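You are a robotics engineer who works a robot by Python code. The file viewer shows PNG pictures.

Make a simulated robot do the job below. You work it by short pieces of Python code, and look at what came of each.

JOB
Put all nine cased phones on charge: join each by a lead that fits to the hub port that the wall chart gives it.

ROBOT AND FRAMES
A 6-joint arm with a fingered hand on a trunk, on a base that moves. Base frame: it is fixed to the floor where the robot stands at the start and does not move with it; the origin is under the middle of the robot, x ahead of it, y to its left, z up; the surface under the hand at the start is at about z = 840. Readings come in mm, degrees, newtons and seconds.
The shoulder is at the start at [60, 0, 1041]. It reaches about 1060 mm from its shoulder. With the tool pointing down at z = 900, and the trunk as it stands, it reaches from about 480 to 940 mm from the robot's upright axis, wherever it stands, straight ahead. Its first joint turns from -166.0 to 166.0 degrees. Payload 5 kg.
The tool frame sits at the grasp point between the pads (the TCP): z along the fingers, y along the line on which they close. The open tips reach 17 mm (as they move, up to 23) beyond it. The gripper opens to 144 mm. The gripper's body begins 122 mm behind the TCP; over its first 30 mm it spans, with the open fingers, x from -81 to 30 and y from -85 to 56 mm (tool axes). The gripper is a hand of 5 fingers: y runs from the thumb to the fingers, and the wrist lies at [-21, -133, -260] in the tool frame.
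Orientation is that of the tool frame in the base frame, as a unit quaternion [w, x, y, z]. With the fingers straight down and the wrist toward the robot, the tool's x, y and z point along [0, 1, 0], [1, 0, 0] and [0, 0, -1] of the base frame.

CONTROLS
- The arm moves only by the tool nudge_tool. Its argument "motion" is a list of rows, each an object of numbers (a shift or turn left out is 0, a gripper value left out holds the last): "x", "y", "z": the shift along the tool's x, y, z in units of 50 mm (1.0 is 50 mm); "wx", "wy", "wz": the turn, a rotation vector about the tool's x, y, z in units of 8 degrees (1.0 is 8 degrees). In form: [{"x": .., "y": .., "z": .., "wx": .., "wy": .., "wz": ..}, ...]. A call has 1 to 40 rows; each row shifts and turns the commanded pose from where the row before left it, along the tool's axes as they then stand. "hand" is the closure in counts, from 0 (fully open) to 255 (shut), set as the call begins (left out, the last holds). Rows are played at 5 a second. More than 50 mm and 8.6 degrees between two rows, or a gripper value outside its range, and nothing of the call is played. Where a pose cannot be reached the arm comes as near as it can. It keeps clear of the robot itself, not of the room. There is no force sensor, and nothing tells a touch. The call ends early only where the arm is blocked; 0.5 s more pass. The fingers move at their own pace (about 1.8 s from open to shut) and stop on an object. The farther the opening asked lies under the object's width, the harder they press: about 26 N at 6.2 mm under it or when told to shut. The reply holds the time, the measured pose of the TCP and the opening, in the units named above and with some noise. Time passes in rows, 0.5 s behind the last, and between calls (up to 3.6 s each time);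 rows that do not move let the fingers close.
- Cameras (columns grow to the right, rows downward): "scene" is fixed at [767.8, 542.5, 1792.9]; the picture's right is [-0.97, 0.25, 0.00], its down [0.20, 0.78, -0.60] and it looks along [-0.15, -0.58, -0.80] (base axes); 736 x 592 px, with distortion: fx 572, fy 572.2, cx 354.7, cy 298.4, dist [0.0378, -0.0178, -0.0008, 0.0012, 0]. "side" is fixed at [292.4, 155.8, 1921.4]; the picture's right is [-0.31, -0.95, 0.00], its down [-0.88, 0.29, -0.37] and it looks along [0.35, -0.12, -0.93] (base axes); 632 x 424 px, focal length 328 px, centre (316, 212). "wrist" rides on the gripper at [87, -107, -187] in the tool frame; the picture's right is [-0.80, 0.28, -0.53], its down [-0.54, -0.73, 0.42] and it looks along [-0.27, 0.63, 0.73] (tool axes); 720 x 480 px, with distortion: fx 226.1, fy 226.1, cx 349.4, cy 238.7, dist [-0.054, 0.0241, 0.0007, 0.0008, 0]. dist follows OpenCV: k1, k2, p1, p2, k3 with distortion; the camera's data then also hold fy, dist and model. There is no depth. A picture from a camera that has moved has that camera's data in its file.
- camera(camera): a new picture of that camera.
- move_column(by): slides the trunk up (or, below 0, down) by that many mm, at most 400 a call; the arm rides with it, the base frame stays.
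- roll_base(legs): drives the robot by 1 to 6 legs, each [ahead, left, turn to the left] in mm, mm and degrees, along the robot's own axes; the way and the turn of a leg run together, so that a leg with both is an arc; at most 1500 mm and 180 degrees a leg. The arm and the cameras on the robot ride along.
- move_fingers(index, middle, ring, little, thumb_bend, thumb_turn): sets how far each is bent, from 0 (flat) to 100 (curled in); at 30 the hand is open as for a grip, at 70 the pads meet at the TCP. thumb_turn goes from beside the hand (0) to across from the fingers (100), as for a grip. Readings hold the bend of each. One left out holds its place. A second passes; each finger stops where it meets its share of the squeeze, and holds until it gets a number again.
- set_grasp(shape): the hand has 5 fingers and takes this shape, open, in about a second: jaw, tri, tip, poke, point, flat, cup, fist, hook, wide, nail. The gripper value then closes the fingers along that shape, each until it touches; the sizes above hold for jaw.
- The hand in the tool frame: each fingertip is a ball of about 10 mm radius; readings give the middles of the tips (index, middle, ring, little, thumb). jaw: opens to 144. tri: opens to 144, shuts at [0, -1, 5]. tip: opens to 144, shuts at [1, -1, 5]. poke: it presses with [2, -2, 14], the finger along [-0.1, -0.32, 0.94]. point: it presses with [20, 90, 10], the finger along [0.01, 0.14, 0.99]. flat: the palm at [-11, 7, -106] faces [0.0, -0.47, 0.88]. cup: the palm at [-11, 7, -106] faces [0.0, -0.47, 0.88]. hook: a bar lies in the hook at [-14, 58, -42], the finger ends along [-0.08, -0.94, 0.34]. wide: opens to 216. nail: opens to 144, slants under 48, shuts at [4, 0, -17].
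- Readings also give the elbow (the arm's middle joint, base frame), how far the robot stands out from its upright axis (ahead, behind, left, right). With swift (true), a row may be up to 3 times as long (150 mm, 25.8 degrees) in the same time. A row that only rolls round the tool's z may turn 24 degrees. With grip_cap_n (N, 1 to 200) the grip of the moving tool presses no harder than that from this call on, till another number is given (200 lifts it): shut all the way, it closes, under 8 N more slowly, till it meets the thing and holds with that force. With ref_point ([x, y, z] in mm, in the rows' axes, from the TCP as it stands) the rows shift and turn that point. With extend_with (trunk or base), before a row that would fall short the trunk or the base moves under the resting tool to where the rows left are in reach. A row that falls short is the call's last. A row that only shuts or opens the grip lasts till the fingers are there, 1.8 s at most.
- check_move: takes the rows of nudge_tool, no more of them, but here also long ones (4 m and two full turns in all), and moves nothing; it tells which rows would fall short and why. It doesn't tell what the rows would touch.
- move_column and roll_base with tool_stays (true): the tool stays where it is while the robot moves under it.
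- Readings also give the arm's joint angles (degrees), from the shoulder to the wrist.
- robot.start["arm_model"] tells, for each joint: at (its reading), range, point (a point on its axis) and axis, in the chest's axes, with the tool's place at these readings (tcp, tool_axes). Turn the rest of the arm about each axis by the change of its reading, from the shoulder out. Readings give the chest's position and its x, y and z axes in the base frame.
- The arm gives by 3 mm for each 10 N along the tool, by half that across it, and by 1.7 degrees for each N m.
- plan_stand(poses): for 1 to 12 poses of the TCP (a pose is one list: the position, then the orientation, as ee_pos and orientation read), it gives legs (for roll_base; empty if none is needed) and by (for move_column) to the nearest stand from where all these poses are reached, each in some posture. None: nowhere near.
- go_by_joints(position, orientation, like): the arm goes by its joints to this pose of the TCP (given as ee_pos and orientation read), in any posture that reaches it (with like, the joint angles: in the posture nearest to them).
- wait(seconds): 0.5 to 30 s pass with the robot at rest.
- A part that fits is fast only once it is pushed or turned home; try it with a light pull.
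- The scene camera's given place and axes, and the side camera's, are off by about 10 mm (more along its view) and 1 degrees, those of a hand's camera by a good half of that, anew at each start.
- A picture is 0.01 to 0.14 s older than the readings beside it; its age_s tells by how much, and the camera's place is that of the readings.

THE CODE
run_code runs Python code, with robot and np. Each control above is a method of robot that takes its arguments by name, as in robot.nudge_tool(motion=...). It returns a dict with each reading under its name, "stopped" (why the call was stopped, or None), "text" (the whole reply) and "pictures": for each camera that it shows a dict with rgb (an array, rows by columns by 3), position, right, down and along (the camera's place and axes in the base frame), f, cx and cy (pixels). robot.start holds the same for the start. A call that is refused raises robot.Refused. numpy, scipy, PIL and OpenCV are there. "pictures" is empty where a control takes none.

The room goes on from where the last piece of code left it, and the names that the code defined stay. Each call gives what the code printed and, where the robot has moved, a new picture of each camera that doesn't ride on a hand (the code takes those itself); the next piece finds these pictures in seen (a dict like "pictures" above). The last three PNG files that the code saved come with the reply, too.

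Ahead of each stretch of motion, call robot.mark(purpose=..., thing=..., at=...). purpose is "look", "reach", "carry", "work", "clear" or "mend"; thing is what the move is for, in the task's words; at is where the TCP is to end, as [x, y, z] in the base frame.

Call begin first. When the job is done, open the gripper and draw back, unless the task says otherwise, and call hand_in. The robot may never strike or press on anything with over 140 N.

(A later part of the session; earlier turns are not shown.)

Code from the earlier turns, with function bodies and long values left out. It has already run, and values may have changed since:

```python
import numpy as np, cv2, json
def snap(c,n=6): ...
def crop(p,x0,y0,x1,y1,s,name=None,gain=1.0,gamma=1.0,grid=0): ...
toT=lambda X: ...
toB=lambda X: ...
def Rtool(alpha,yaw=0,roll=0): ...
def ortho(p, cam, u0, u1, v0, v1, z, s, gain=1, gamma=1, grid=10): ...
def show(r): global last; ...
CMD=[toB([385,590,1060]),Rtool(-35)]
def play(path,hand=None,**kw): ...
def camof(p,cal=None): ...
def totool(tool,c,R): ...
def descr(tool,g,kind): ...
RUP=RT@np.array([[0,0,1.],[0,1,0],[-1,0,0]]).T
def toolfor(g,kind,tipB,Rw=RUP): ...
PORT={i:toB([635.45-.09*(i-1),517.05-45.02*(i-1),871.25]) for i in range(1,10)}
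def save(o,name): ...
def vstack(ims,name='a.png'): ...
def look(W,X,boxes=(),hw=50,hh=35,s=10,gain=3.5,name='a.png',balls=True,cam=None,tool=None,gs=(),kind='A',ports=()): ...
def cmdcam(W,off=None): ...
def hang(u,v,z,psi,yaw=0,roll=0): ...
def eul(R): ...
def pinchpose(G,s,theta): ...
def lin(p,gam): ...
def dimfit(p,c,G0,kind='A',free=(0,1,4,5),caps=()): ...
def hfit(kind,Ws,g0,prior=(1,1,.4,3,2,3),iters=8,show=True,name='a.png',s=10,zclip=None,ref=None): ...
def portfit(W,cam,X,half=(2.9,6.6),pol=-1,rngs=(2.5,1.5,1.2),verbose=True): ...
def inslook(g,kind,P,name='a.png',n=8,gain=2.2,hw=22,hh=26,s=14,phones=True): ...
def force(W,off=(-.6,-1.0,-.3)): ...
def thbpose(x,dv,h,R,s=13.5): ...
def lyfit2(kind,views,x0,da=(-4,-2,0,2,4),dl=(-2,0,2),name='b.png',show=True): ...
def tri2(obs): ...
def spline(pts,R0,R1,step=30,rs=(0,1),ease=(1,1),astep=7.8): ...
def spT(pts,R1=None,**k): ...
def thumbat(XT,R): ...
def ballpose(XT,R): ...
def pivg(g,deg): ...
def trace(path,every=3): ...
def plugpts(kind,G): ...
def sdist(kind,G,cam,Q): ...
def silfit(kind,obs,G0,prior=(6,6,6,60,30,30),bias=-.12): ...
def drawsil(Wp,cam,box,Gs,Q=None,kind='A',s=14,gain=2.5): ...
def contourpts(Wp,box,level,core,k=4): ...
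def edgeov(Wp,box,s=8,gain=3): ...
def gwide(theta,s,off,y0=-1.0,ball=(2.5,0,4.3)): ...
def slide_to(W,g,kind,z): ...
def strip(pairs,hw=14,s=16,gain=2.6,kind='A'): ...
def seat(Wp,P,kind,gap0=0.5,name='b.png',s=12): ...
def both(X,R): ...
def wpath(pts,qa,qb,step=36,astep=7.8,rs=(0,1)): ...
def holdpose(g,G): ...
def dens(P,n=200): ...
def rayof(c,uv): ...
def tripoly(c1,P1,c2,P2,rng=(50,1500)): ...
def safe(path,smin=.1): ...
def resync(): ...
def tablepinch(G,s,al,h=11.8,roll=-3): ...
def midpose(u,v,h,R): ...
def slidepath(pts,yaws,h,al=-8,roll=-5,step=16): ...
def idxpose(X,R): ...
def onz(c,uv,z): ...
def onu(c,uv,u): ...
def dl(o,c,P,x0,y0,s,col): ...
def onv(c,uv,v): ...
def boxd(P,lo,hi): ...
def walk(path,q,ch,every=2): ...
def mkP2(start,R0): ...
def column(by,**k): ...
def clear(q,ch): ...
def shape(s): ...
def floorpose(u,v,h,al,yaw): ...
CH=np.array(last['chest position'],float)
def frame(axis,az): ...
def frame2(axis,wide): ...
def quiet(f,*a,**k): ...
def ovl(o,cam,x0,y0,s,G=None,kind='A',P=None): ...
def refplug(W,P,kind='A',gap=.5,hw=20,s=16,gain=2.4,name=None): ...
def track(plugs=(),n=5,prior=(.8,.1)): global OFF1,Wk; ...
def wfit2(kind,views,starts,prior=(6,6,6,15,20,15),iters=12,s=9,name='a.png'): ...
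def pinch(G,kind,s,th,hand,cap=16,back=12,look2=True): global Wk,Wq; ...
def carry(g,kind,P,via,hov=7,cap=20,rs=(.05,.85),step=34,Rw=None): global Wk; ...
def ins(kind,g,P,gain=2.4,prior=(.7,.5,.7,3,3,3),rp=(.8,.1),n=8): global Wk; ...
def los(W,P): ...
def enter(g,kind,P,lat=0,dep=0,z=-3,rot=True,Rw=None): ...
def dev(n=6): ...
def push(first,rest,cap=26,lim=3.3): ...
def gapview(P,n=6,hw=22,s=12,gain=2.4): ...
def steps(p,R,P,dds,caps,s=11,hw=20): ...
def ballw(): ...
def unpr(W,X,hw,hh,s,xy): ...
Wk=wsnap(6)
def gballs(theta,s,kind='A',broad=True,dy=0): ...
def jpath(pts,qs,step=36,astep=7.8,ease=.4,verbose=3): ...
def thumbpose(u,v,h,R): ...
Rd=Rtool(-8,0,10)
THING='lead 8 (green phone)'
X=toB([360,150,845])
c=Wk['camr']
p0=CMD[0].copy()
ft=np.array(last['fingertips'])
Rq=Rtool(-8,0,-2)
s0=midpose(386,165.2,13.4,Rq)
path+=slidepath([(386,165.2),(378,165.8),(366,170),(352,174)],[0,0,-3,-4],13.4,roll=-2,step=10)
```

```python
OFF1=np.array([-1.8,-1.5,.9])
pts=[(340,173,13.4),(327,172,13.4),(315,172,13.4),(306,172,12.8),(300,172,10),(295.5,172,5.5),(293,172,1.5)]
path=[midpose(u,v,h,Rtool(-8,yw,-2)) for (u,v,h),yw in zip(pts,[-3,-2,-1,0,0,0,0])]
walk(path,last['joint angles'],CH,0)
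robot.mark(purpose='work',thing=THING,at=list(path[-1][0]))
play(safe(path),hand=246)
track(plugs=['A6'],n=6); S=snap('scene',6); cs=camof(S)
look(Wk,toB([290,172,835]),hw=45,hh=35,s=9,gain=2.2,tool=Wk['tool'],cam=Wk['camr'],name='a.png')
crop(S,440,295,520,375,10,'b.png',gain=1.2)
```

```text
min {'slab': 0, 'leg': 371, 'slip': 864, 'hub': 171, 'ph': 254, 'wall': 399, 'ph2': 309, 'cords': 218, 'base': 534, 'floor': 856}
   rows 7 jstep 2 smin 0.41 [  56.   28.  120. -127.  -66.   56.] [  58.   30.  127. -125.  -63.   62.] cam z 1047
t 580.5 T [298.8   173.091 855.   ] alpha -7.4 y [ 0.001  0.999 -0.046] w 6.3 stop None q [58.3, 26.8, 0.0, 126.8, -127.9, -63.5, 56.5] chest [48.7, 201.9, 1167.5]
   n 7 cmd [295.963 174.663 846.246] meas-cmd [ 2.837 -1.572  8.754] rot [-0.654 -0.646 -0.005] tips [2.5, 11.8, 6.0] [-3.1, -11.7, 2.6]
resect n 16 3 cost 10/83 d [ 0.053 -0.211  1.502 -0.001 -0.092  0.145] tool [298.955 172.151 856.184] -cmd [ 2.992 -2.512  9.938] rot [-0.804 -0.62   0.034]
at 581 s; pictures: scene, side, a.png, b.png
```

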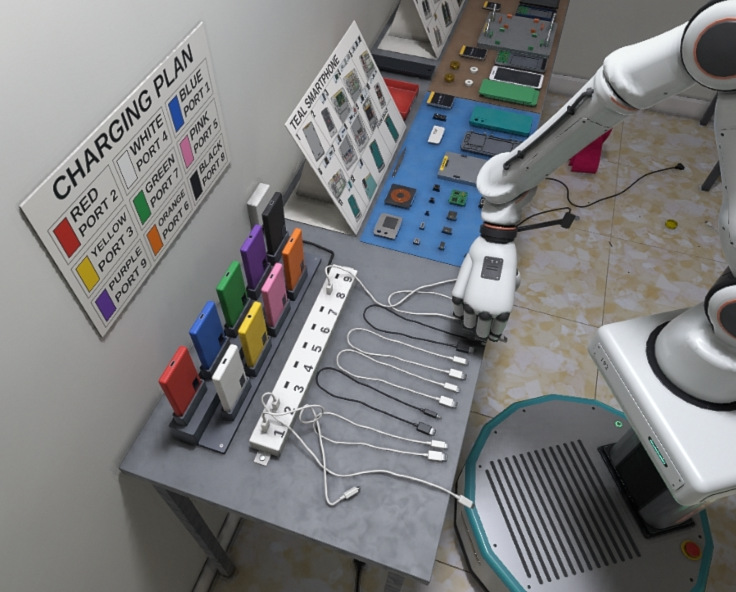

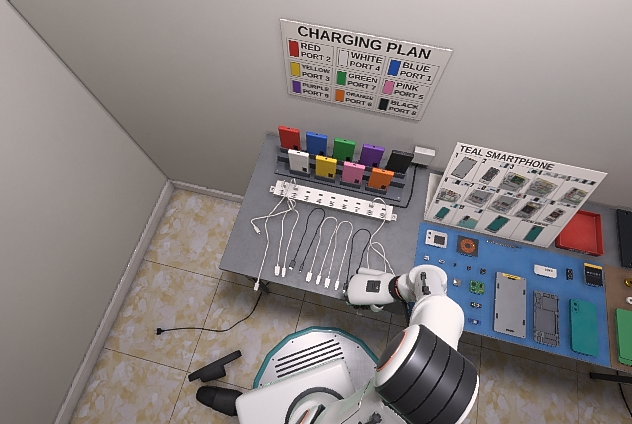

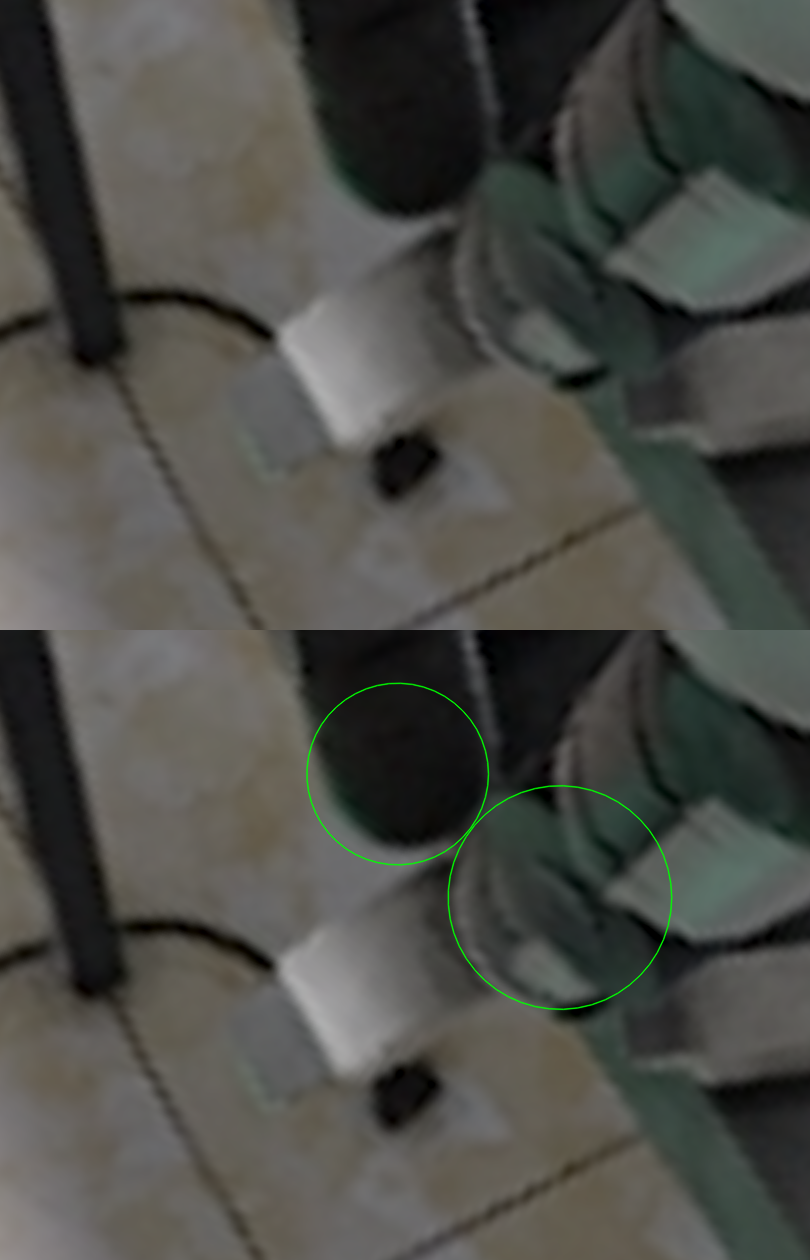

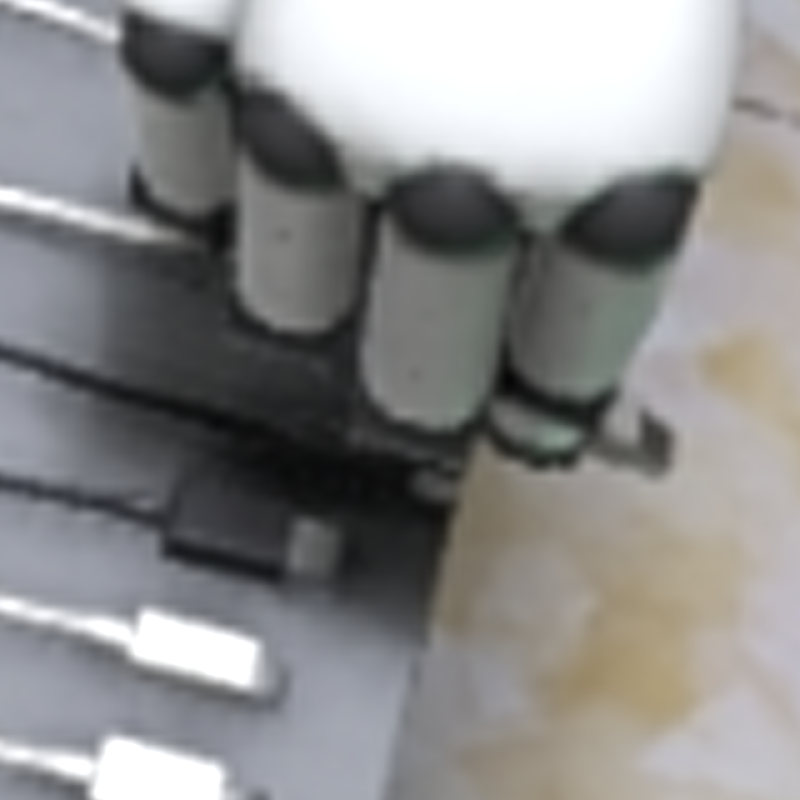

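```python
OFF1=np.array([-1.2,-1.5,1.2])
R1=Rtool(-14,0,0); e=midpose(290,172,24,R1)
robot.mark(purpose='reach',thing=THING,at=list(e[0]))
path=spline([CMD[0],CMD[0]+toB([0,0,12]),e[0]],CMD[1],R1,step=10,rs=(.3,1))
play(safe(path+[path[-1]]),hand=212)
track(plugs=['A6'],n=8); S=snap('scene',8); cs=camof(S); D=snap('side',8); cd=camof(D)
look(Wk,toB([290,172,835]),hw=45,hh=35,s=9,gain=2.2,tool=Wk['tool'],cam=Wk['camr'],name='b.png')
crop(S,440,295,520,375,10,'c.png',gain=1.2)
GA=wfit2('A',[(Wk,Wk['camr'])],[hang(281,172,836,25)])
```

```text
rows 4 jstep 6 smin 0.42 [  58.   27.  122. -128.  -73.   57.] [  58.   29.  127. -128.  -64.   66.] cam z 1054
t 581.7 T [292.123 173.656 868.8  ] alpha -14.0 y [ 0.002  1.    -0.001] w 24.1 stop None q [58.4, 28.9, 0.0, 122.6, -128.4, -72.3, 65.7] chest [49.2, 201.8, 1167.1]
   n 4 cmd [292.846 174.5   868.336] meas-cmd [-0.724 -0.844  0.464] rot [-0.072 -0.008 -0.103] tips [0.7, 20.7, 5.5] [0.1, -23.5, 3.4]
resect n 15 3 cost 12/77 d [ 0.224  0.751 -0.578 -0.047  0.084  0.075] tool [291.962 173.52  869.844] -cmd [-0.885 -0.98   1.507] rot [-0.194 -0.106 -0.16 ]
  fit c [282.8 171.3 837.8] psi,yaw,roll [31.3 -8.4 22.6] cost 3.55
at 582 s; pictures: scene, side, b.png, c.png, a.png
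```

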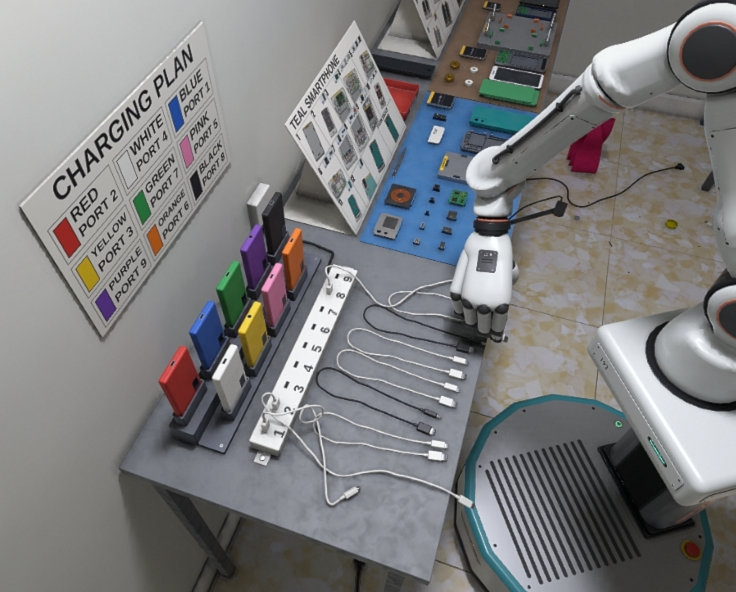

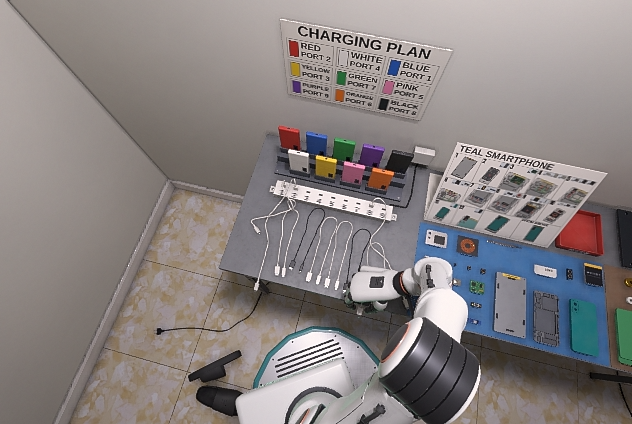

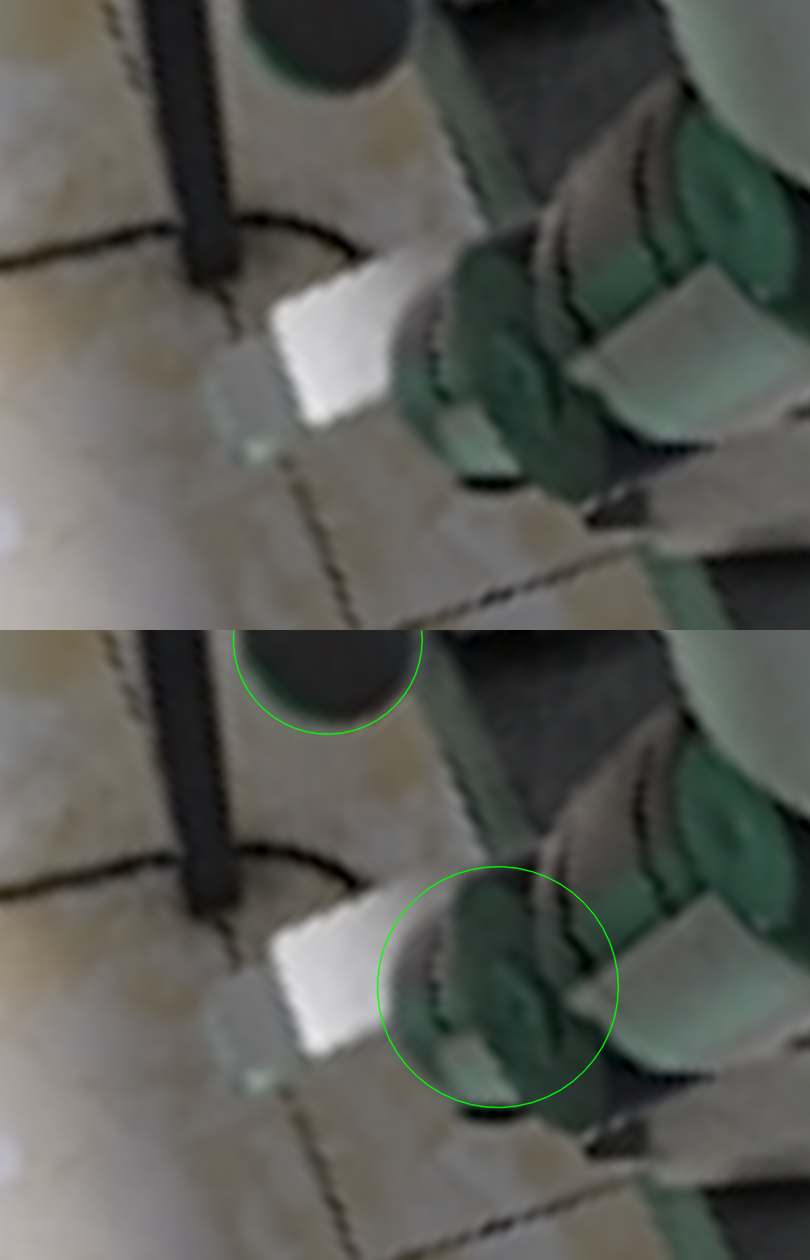

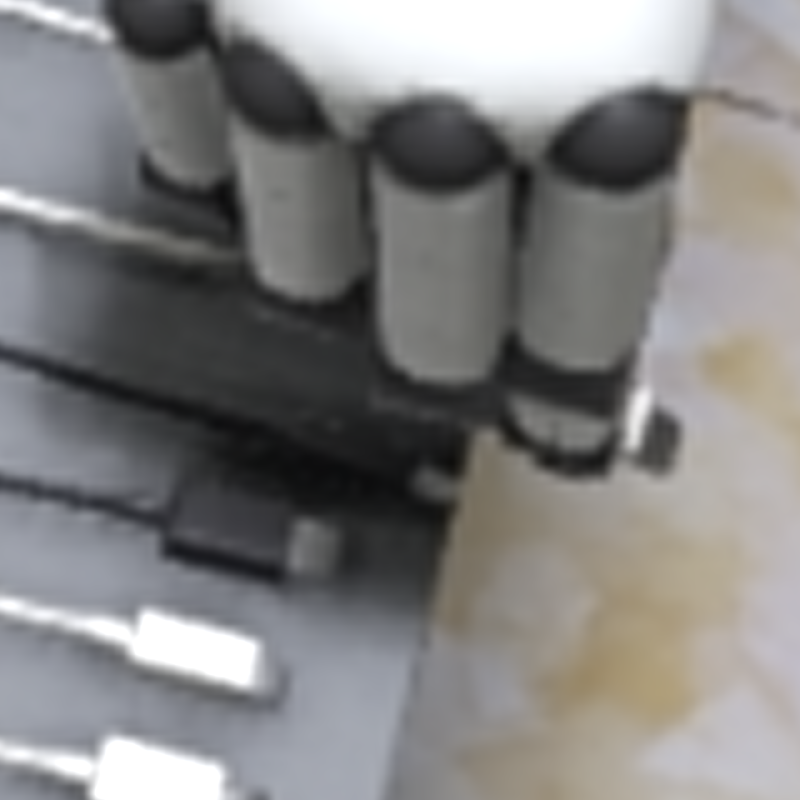

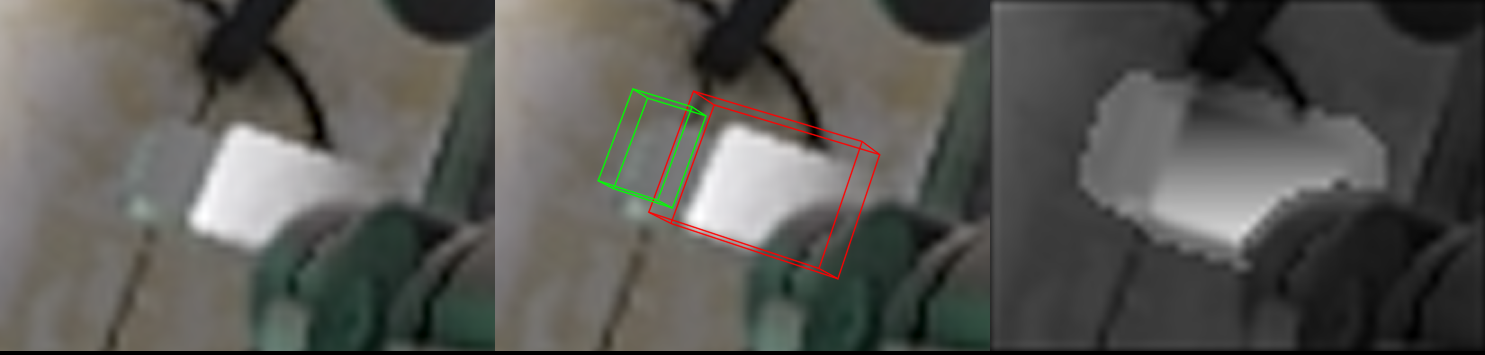

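```python
X=toB([290,172,835]); c=Wk['camr']
U=lambda xy:np.ravel(unpr(Wk,X,45,35,9,xy))
print(tri2([(c,U((250,402))),(cs,(440+66.0-.5,295+43.8-.5))]))
from scipy.optimize import least_squares
def kfit(obs,x0,sig=(20,20,20,40,40,6),mu=None):
    """obs: (cam, uv, model point); x = u,v,z,psi,yaw,roll"""
    x0=np.array(x0,float); mu=x0 if mu is None else np.array(mu,float)
    def f(x):
        c_,R_=hang(*x); return np.r_[np.concatenate([np.ravel(cm.proj(c_+R_@np.array(m,float)))-uv for cm,uv,m in obs])/.5,(x-mu)/sig]
    s=least_squares(f,x0); print('kfit',s.x.round(1),'res',(s.fun[:-6]*.5).round(1)); return s.x
x=kfit([(c,U((272,310)),(-11.7,7.5,3.3)),(c,U((318,426)),(-11.7,-7.5,3.3)),(c,U((208,372)),(-20.9,6.1,2.3)),(c,U((247,465)),(-20.9,-6.1,0)),(c,U((400,246)),(4,7.5,3.3)),(cs,(505.9,338.4),(-17,0,1))],[281,172,836,20,0,0])
GA=wfit2('A',[(Wk,Wk['camr']),(S,cs)],[hang(*x)],prior=(2,2,2,5,6,6))
```

```text
(array([270.978, 169.323, 832.463]), [array([0.3, 0.2]), array([0.2, 0.1])])
kfit [288.2 169.4 837.1  17.5   1.1  -3.7] res [-0.3  0.3 -0.1  0.   0.3 -0.6  0.2  0.1 -0.4 -0.  -0.5 -0.3]
  fit c [288.  169.9 835.2] psi,yaw,roll [13.4 -0.9 -3.2] cost 2.86
at 582 s; pictures: a.png
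```

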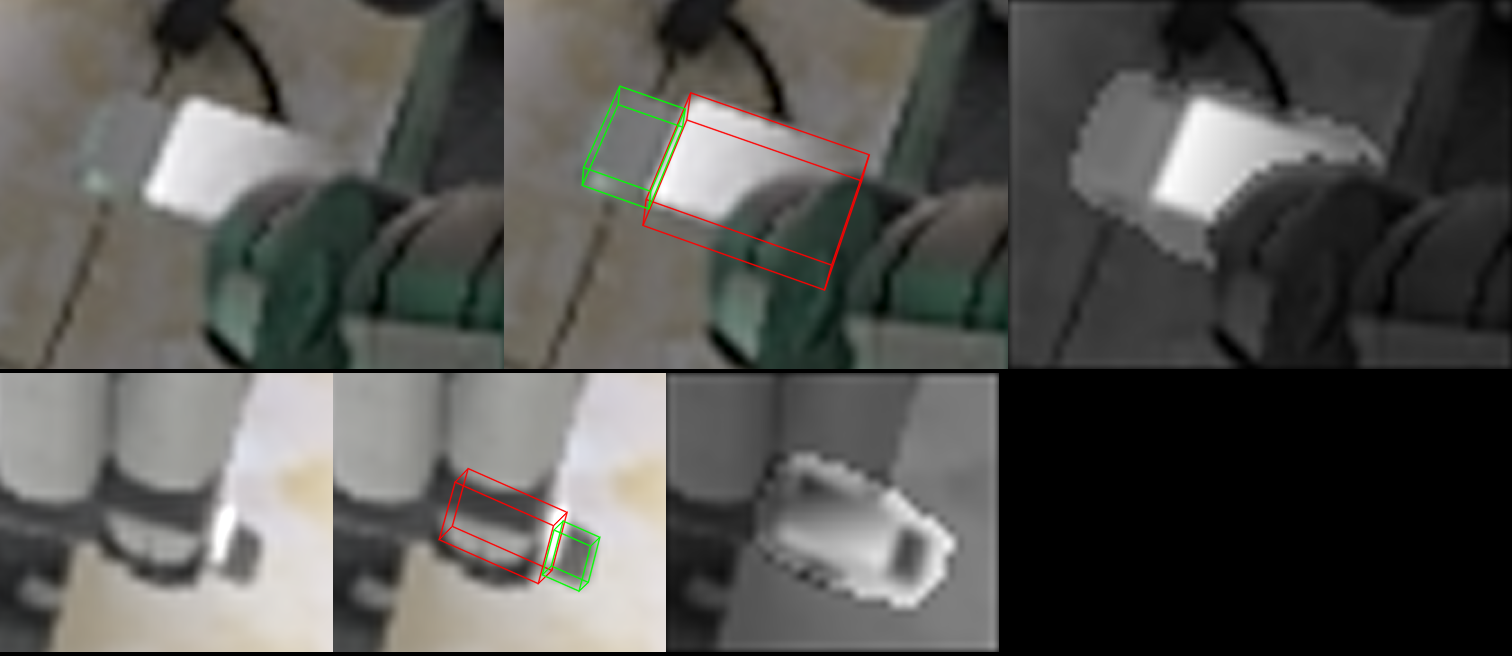

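```python
THING='hub plug of lead 8 (green phone)'
W1=Wk; S1=S
G=hang(288.1,169.6,836.3,18.5,0,-1)
p,R=pinchpose(G,15,51); print(toT(p),toT(R.T).round(2))
path=spline([CMD[0],p-R[:,2]*10,p],CMD[1],R,step=9,rs=(0,.7))
walk(path,last['joint angles'],CH,0)
robot.mark(purpose='reach',thing=THING,at=list(p))
play(safe(path+[path[-1]]),hand=208)
track(plugs=['A6'],n=8); S=snap('scene',8); cs=camof(S)
G2=wfit2('A',[(W1,W1['camr']),(Wk,Wk['camr'])],[G],prior=(1.5,1.5,1.5,4,5,5))
ft=np.array(last['fingertips'])
for GG in (G,G2): print('balls in plug',[(GG[1].T@(Wk['tool'][0]+Wk['tool'][1]@ft[i]-GG[0])).round(1) for i in (0,4)])
im=look(Wk,G[0],hw=35,hh=30,s=10,gain=2.4,gs=[totool(Wk['tool'],*G)],tool=Wk['tool'],cam=Wk['camr'],name='b.png')
```

```text
[294.266 171.636 839.943] [[-0.94  0.01  0.35]
 [ 0.01  1.   -0.02]
 [-0.35 -0.01 -0.94]]
  min {'slab': 0, 'leg': 372, 'slip': 859, 'hub': 191, 'ph': 250, 'wall': 386, 'ph2': 296, 'cords': 233, 'base': 527, 'floor': 849}
   rows 6 jstep 3 smin 0.42 [  57.   30.  116. -131.  -75.   67.] [  58.   37.  121. -129.  -73.   73.] cam z 1047
t 583.1 T [294.226 171.324 841.3  ] alpha -20.6 y [ 0.002  1.    -0.017] w 25.7 stop None q [56.6, 36.8, 0.0, 116.5, -130.8, -74.1, 72.7] chest [50.3, 201.0, 1167.5]
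   n 6 cmd [294.266 171.636 839.943] meas-cmd [-0.04  -0.312  1.357] rot [-0.007  0.128  0.191] tips [0.4, 21.7, 6.1] [1.0, -25.1, 4.1]
resect n 17 2 cost 20/55 d [-0.65   0.036 -0.022 -0.072 -0.036 -0.003] tool [293.067 170.094 841.175] -cmd [-1.199 -1.542  1.232] rot [-0.202  0.152  0.139]
  fit c [288.5 173.4 828.2] psi,yaw,roll [21.  -4.9  3.7] cost 2.23
balls in plug [array([ 2. , 22.1, -1.5]), array([  3. , -24.7,   0.6])]
balls in plug [array([ 3. , 18.8,  5.2]), array([  7.9, -27.6,   9.5])]
at 583 s; pictures: scene, side, a.png, b.png
```

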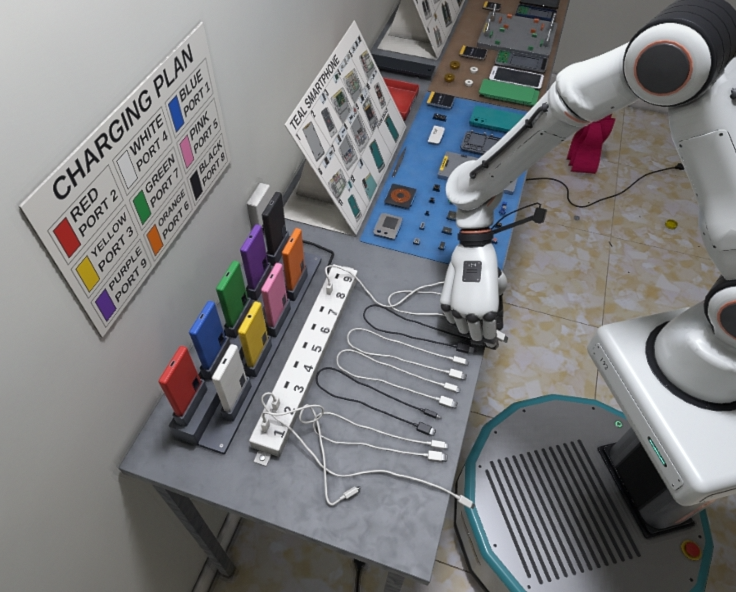

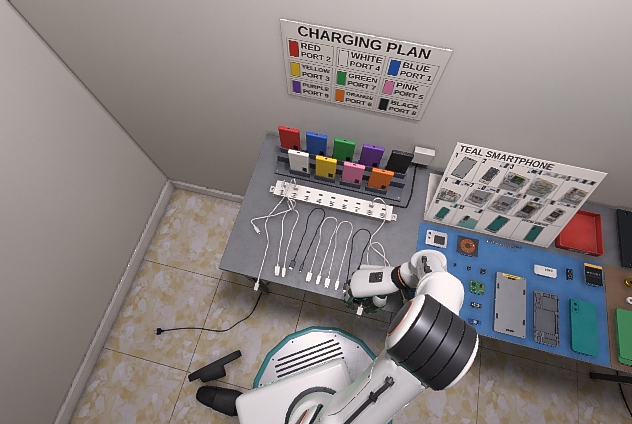

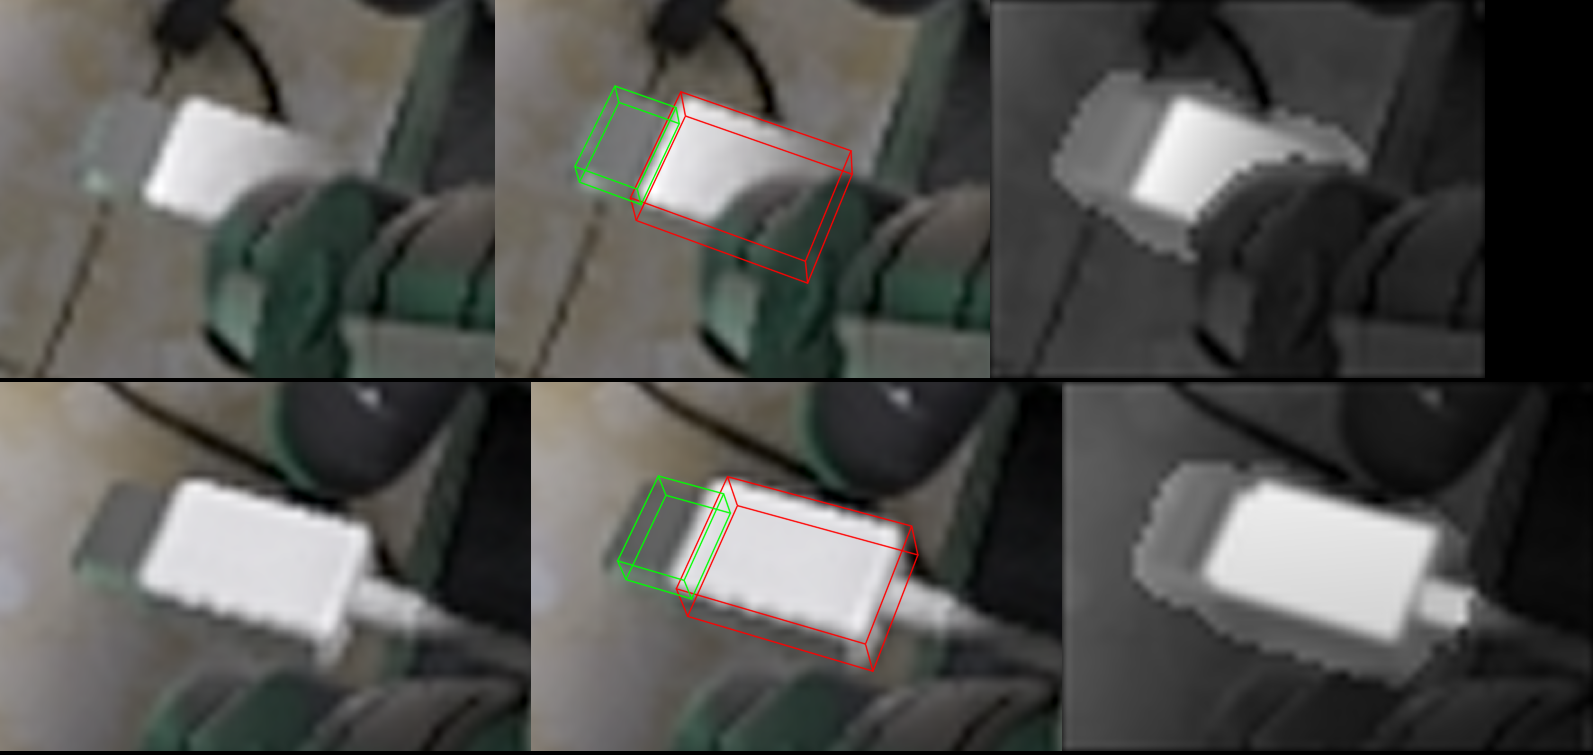

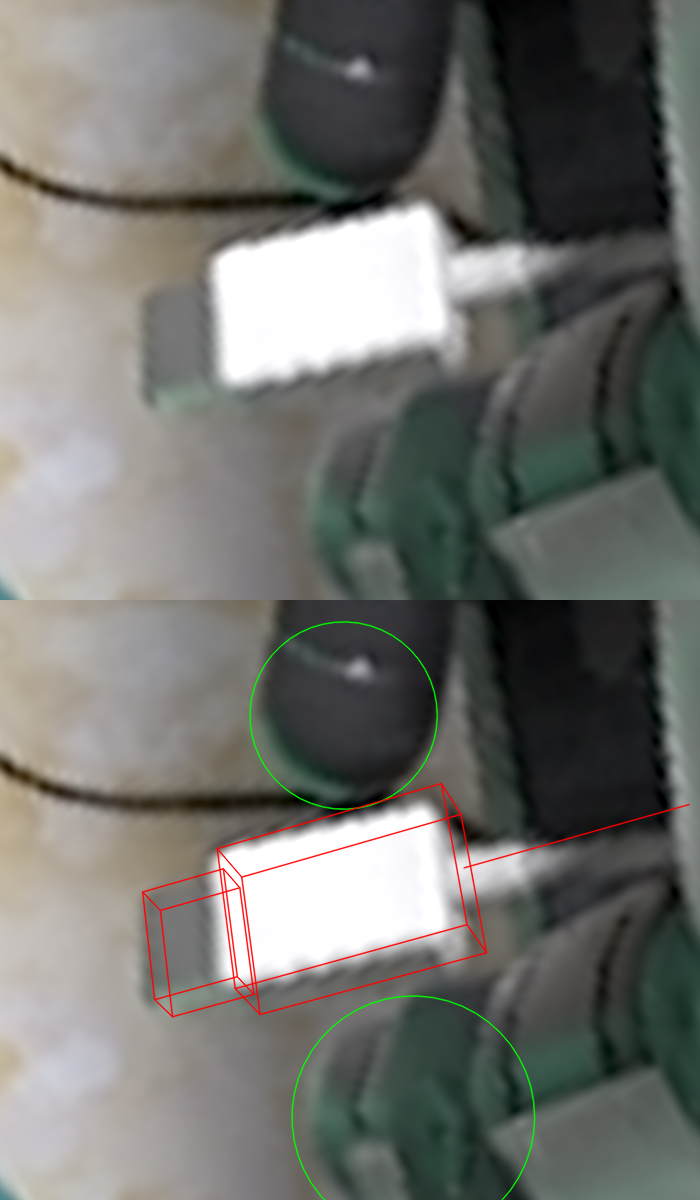

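```python
D=snap('side',8); cd=camof(D)
def ovs(G,kind='A',views=None,hw=22,s=16,gain=1.1,name='a.png'):
    ims=[]
    for V,cm in views or [(S,cs),(D,cd)]:
        uv=np.ravel(cm.proj(G[0])); h=hw if V['cam']=='scene' else hw*2//3; k=s if V['cam']=='scene' else s*hw/h; x0,y0=int(uv[0])-h,int(uv[1])-h
        o=crop(V,x0,y0,x0+2*h,y0+2*h,k,gain=gain,grid=5); ims.append(np.hstack([o,ovl(o.copy(),cm,x0,y0,k,G,kind)]))
    vstack(ims,name)
ovs(G)
```

```text
at 583 s; pictures: a.png
```

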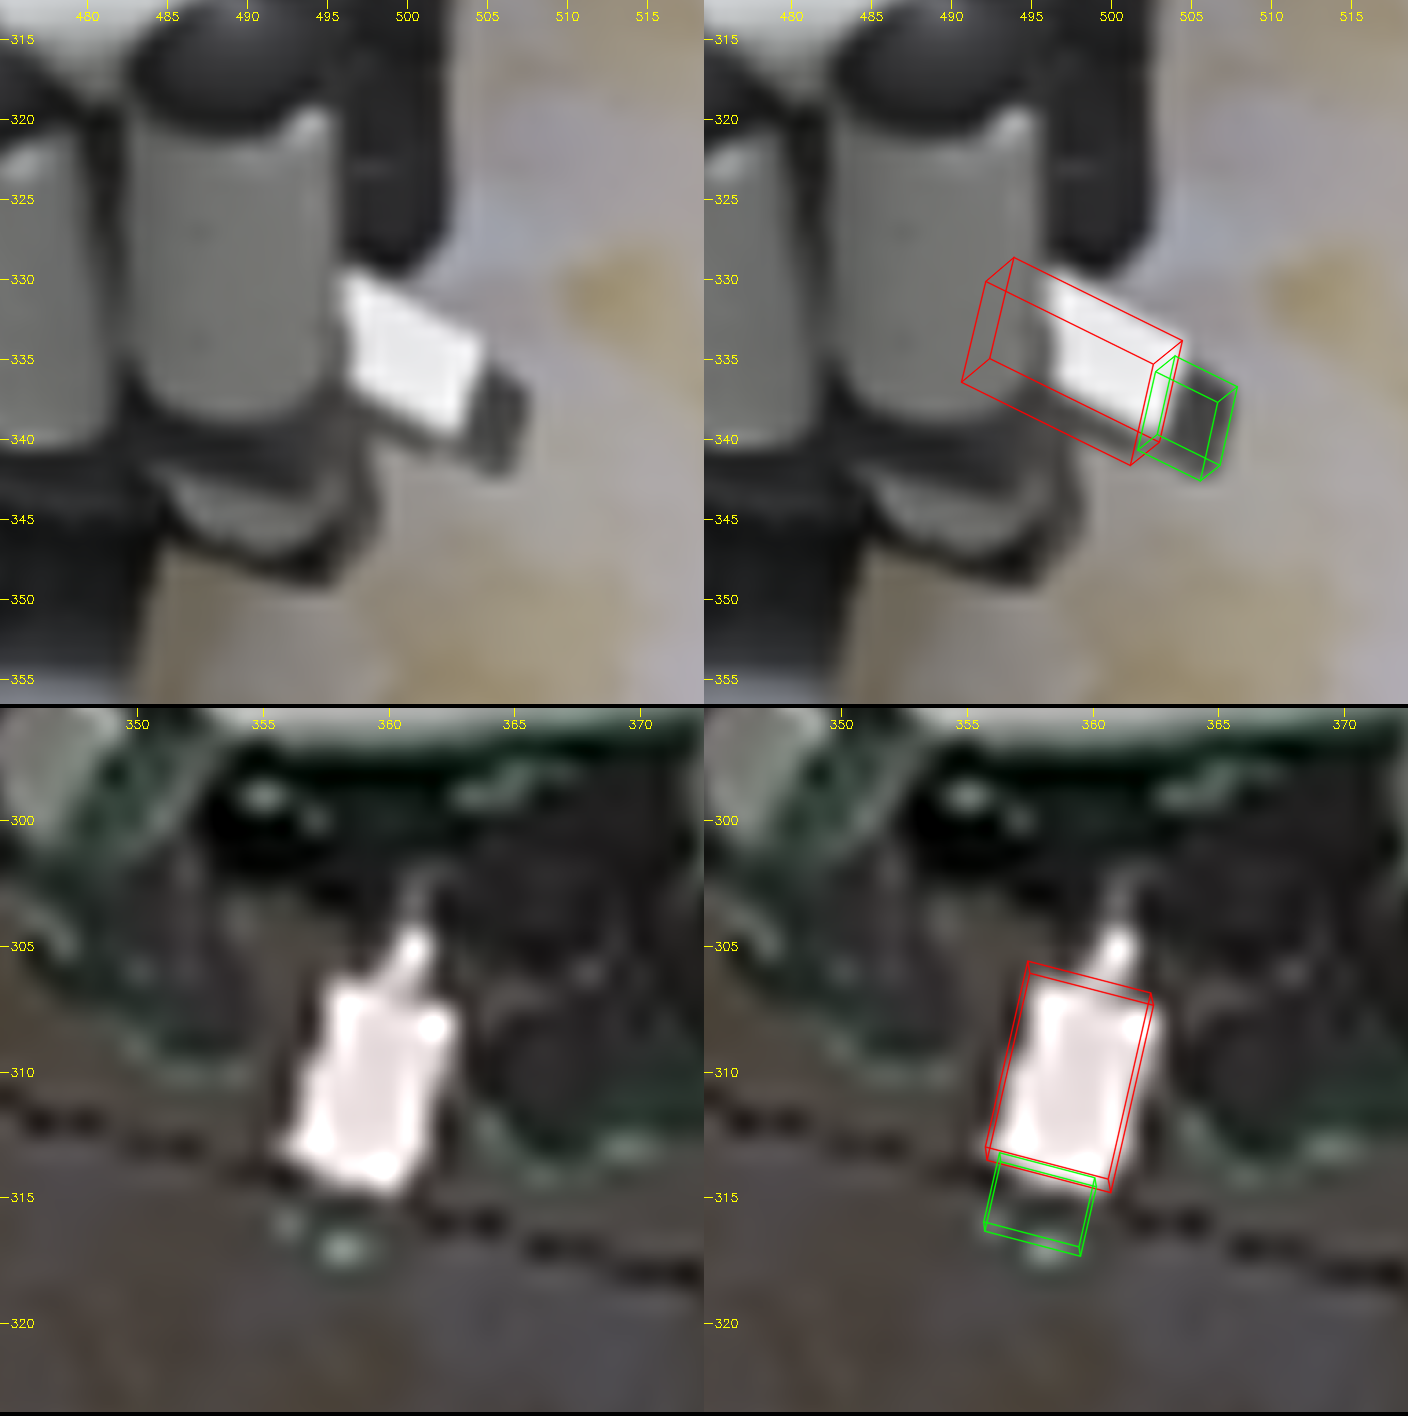

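```python
p=CMD[0]+toB([-.3,0,.2]); R=CMD[1]
play([(p,R)]*4,hand=255,grip_cap_n=15)
track(plugs=['A6'],n=8)
G=hang(287.5,169.6,836.3,18.5,0,-1); g0=totool(Wk['tool'],*G)
gA=hfit('A',[Wk],g0,prior=(1.2,1.2,1,4,5,4),s=12,iters=10)
print('theta',np.degrees(np.arctan2(-gA[1][0,0],-gA[1][2,0]))); descr(Wk['tool'],gA,'A')
im=look(Wk,G[0],hw=35,hh=30,s=10,gain=2.4,gs=[gA],tool=Wk['tool'],cam=Wk['camr'],name='b.png')
S=snap('scene',6); save(ortho(S,cs,280,700,0,330,843,2.8,gain=1.2,grid=20),'c.png')
```

```text
t 585.2 T [294.597 172.04  841.3  ] alpha -20.6 y [ 0.002  1.    -0.019] w 12.9 stop None q [56.6, 36.7, 0.0, 116.7, -130.8, -73.9, 72.5] chest [50.3, 201.0, 1167.5]
   n 4 cmd [293.966 171.636 840.143] meas-cmd [0.631 0.404 1.157] rot [-0.115  0.097  0.211] tips [1.4, 16.1, 4.7] [-0.1, -15.9, 3.6]
resect n 16 2 cost 8/56 d [-0.596 -0.598  0.606 -0.064  0.118 -0.099] tool [293.194 170.777 840.744] -cmd [-0.772 -0.859  0.6  ] rot [-0.23   0.077  0.148]
hfit d [0.449 2.28  0.075 1.611 1.807 0.203] cost 1.13 tip [20.086  1.169 18.487] balls [ 2.3 14.9 -0.8] [  4.2 -17.1   0.2]
theta 52.729895519890135
   centre [287.915 171.881 836.475] tip [267.896 171.809 830.472] axis [95.8  0.3 28.7] wide [ -0.6 100.    0.9]
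at 585 s; pictures: scene, side, a.png, b.png, c.png
```

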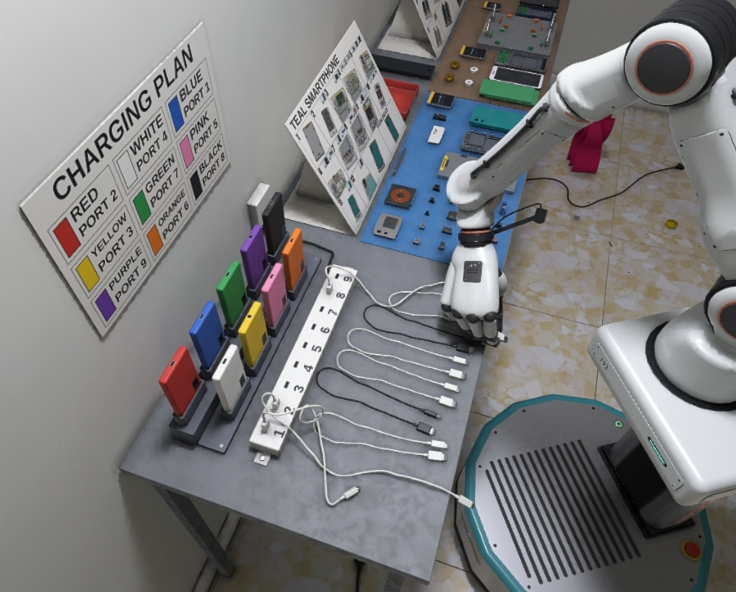

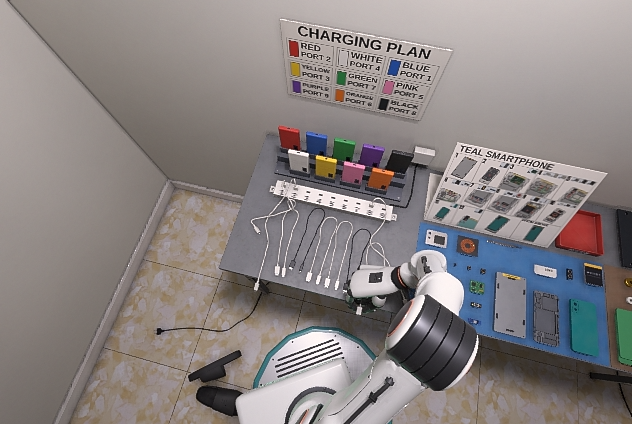

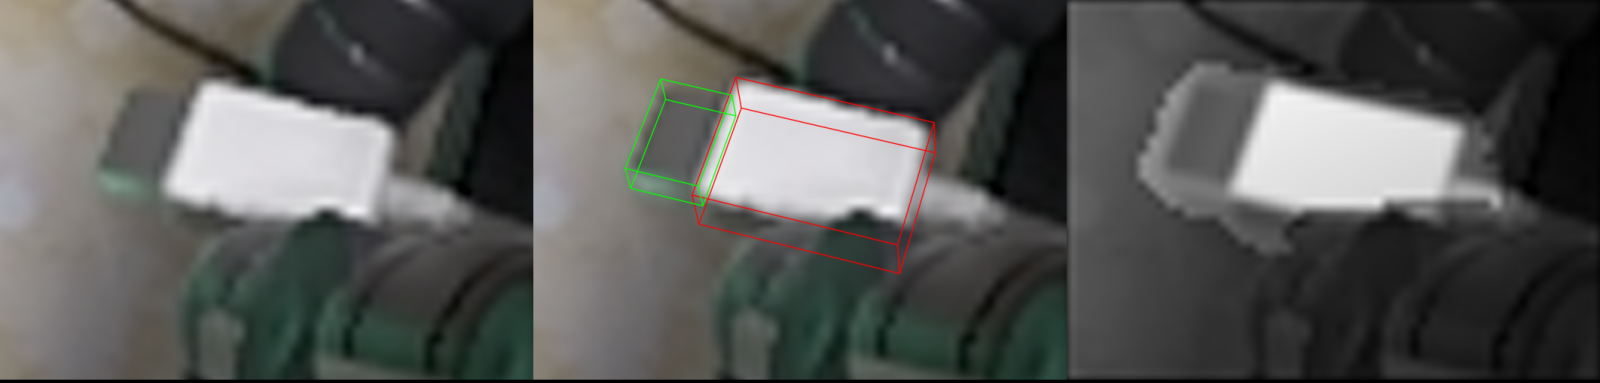

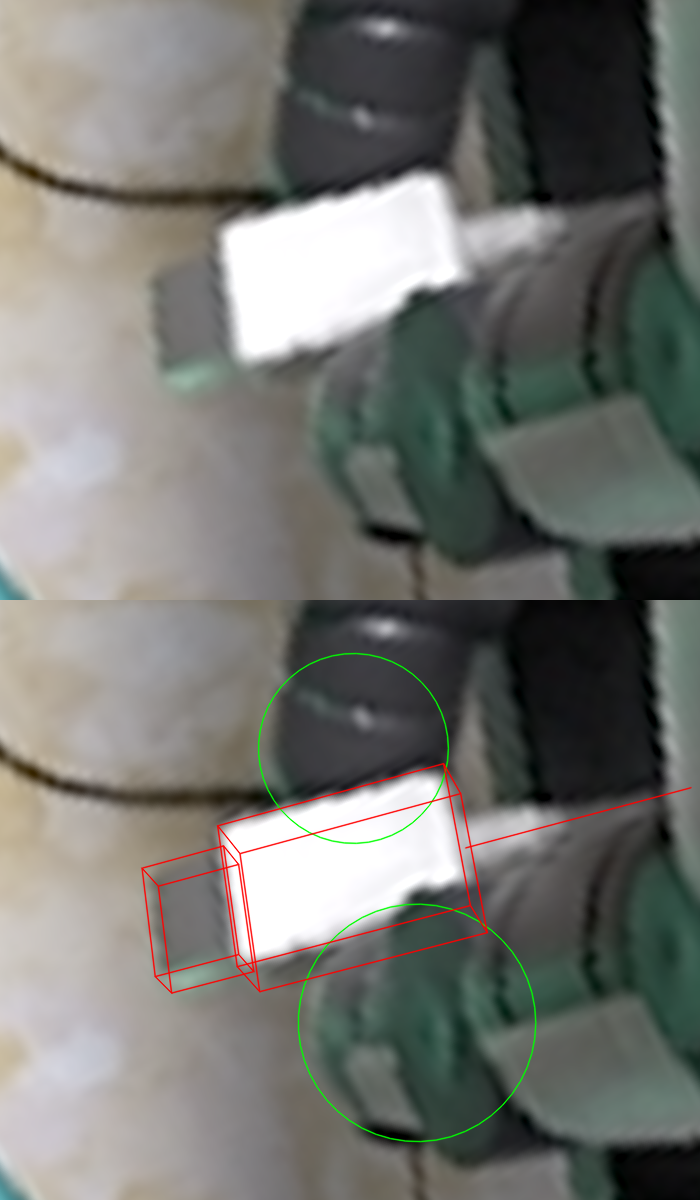

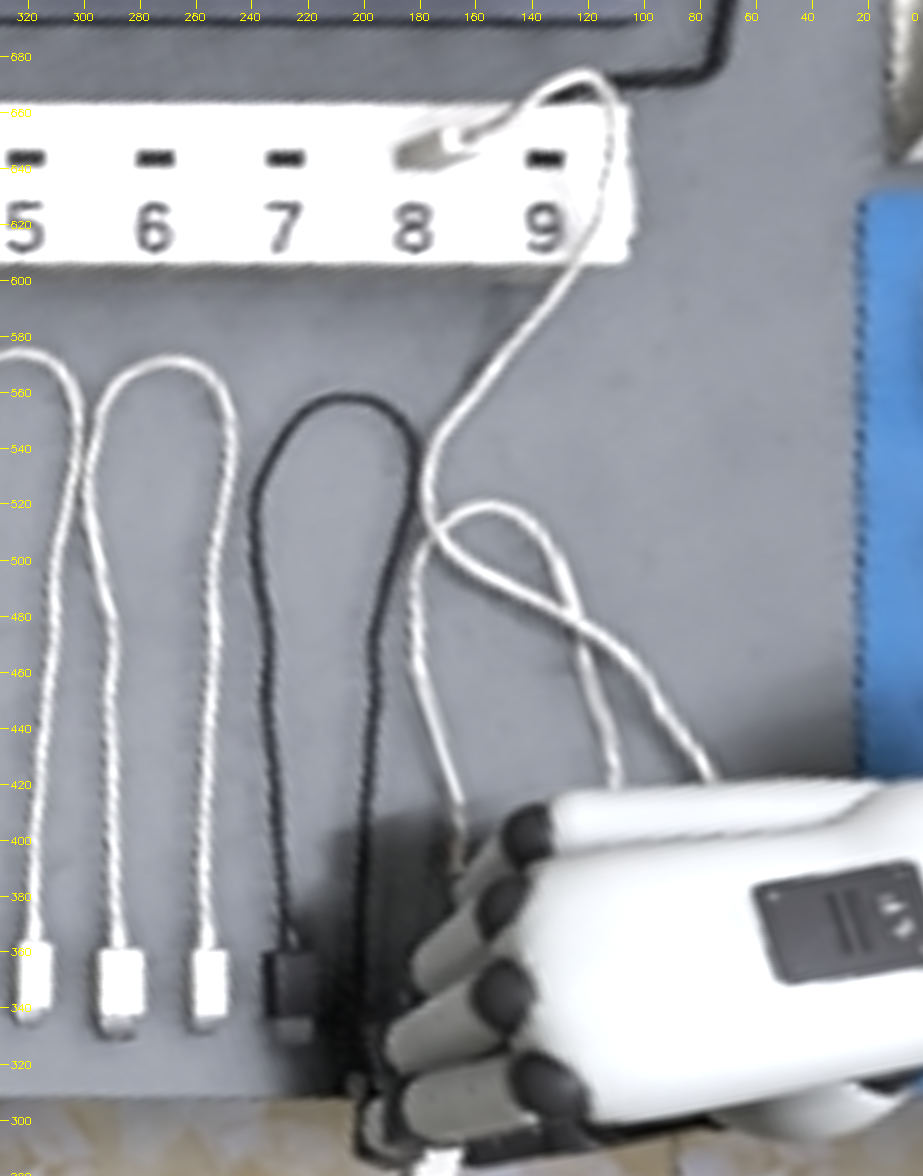

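```python
P=PORT[7]
def carry2(g,kind,P,via,hov=7,cap=15,rs=(.05,.85),step=34,Rw=None,off=(-1.2,-.5,1.5),go=True,end=(-10,0,22)):
    p,R=toolfor(g,kind,P+[0,0,hov],RUP if Rw is None else Rw); p=p-toB(off)
    path=spline([CMD[0]]+[toB(v) for v in via]+[p+toB(end),p],CMD[1],R,step=step,rs=rs)
    walk(path,last['joint angles'],CH,0 if go else 2); safe(path)
    if not go: return path
    robot.mark(purpose='carry',thing=THING,at=list(p))
    play(path+[path[-1]],hand=255,grip_cap_n=cap)
    return ins(kind,g,P,prior=(1,.8,1,3,4,3),rp=(.8,.1))
gB=carry2(gA,'A',P,[(305,175,885),(450,215,950)],rs=(.12,.9))
S=snap('scene',6); crop(S,230,170,530,470,4,'c.png',gain=1.1)
```

```text
min {'slab': 4, 'leg': 367, 'slip': 870, 'hub': 18, 'ph': 52, 'wall': 207, 'ph2': 107, 'cords': 112, 'base': 540, 'floor': 862}
   rows 18 jstep 13 smin 0.30 [  46.   17.  116. -130.  -80.  -21.] [ 57.  37. 125. -57. -53.  78.] cam z 948
t 589.4 T [633.593 246.321 903.3  ] alpha 52.5 y [0.034 0.999 0.001] w 13.3 stop None q [46.4, 37.2, 0.0, 115.8, -57.3, -57.1, -20.5] chest [50.7, 201.1, 1167.5]
   n 19 cmd [633.526 246.332 903.929] meas-cmd [ 0.066 -0.011 -0.629] rot [ 0.05   0.262 -0.187] tips [1.4, 16.1, 4.7] [0.8, -16.4, 3.8]
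resect n 15 3 cost 40/84 d [-0.526  0.239  1.568  0.247  0.095  0.043] tool [633.979 245.785 903.945] -cmd [ 0.453 -0.547  0.016] rot [ 0.102  0.055 -0.02 ]
hfit d [-1.     0.414  0.137 -0.407 -5.708 -4.529] cost 1.67 tip [19.609  3.283 20.487] balls [ 2.1 14.7 -1.1] [  5.8 -17.6  -0.2]
   centre [636.419 247.309 896.666] tip [638.482 248.986 875.936] axis [-9.9 -8.  99.2] wide [ 0.4 99.7  8.1]
   tip-target [3.57 2.06 4.69]
at 590 s; pictures: scene, side, a.png, b.png, c.png
```

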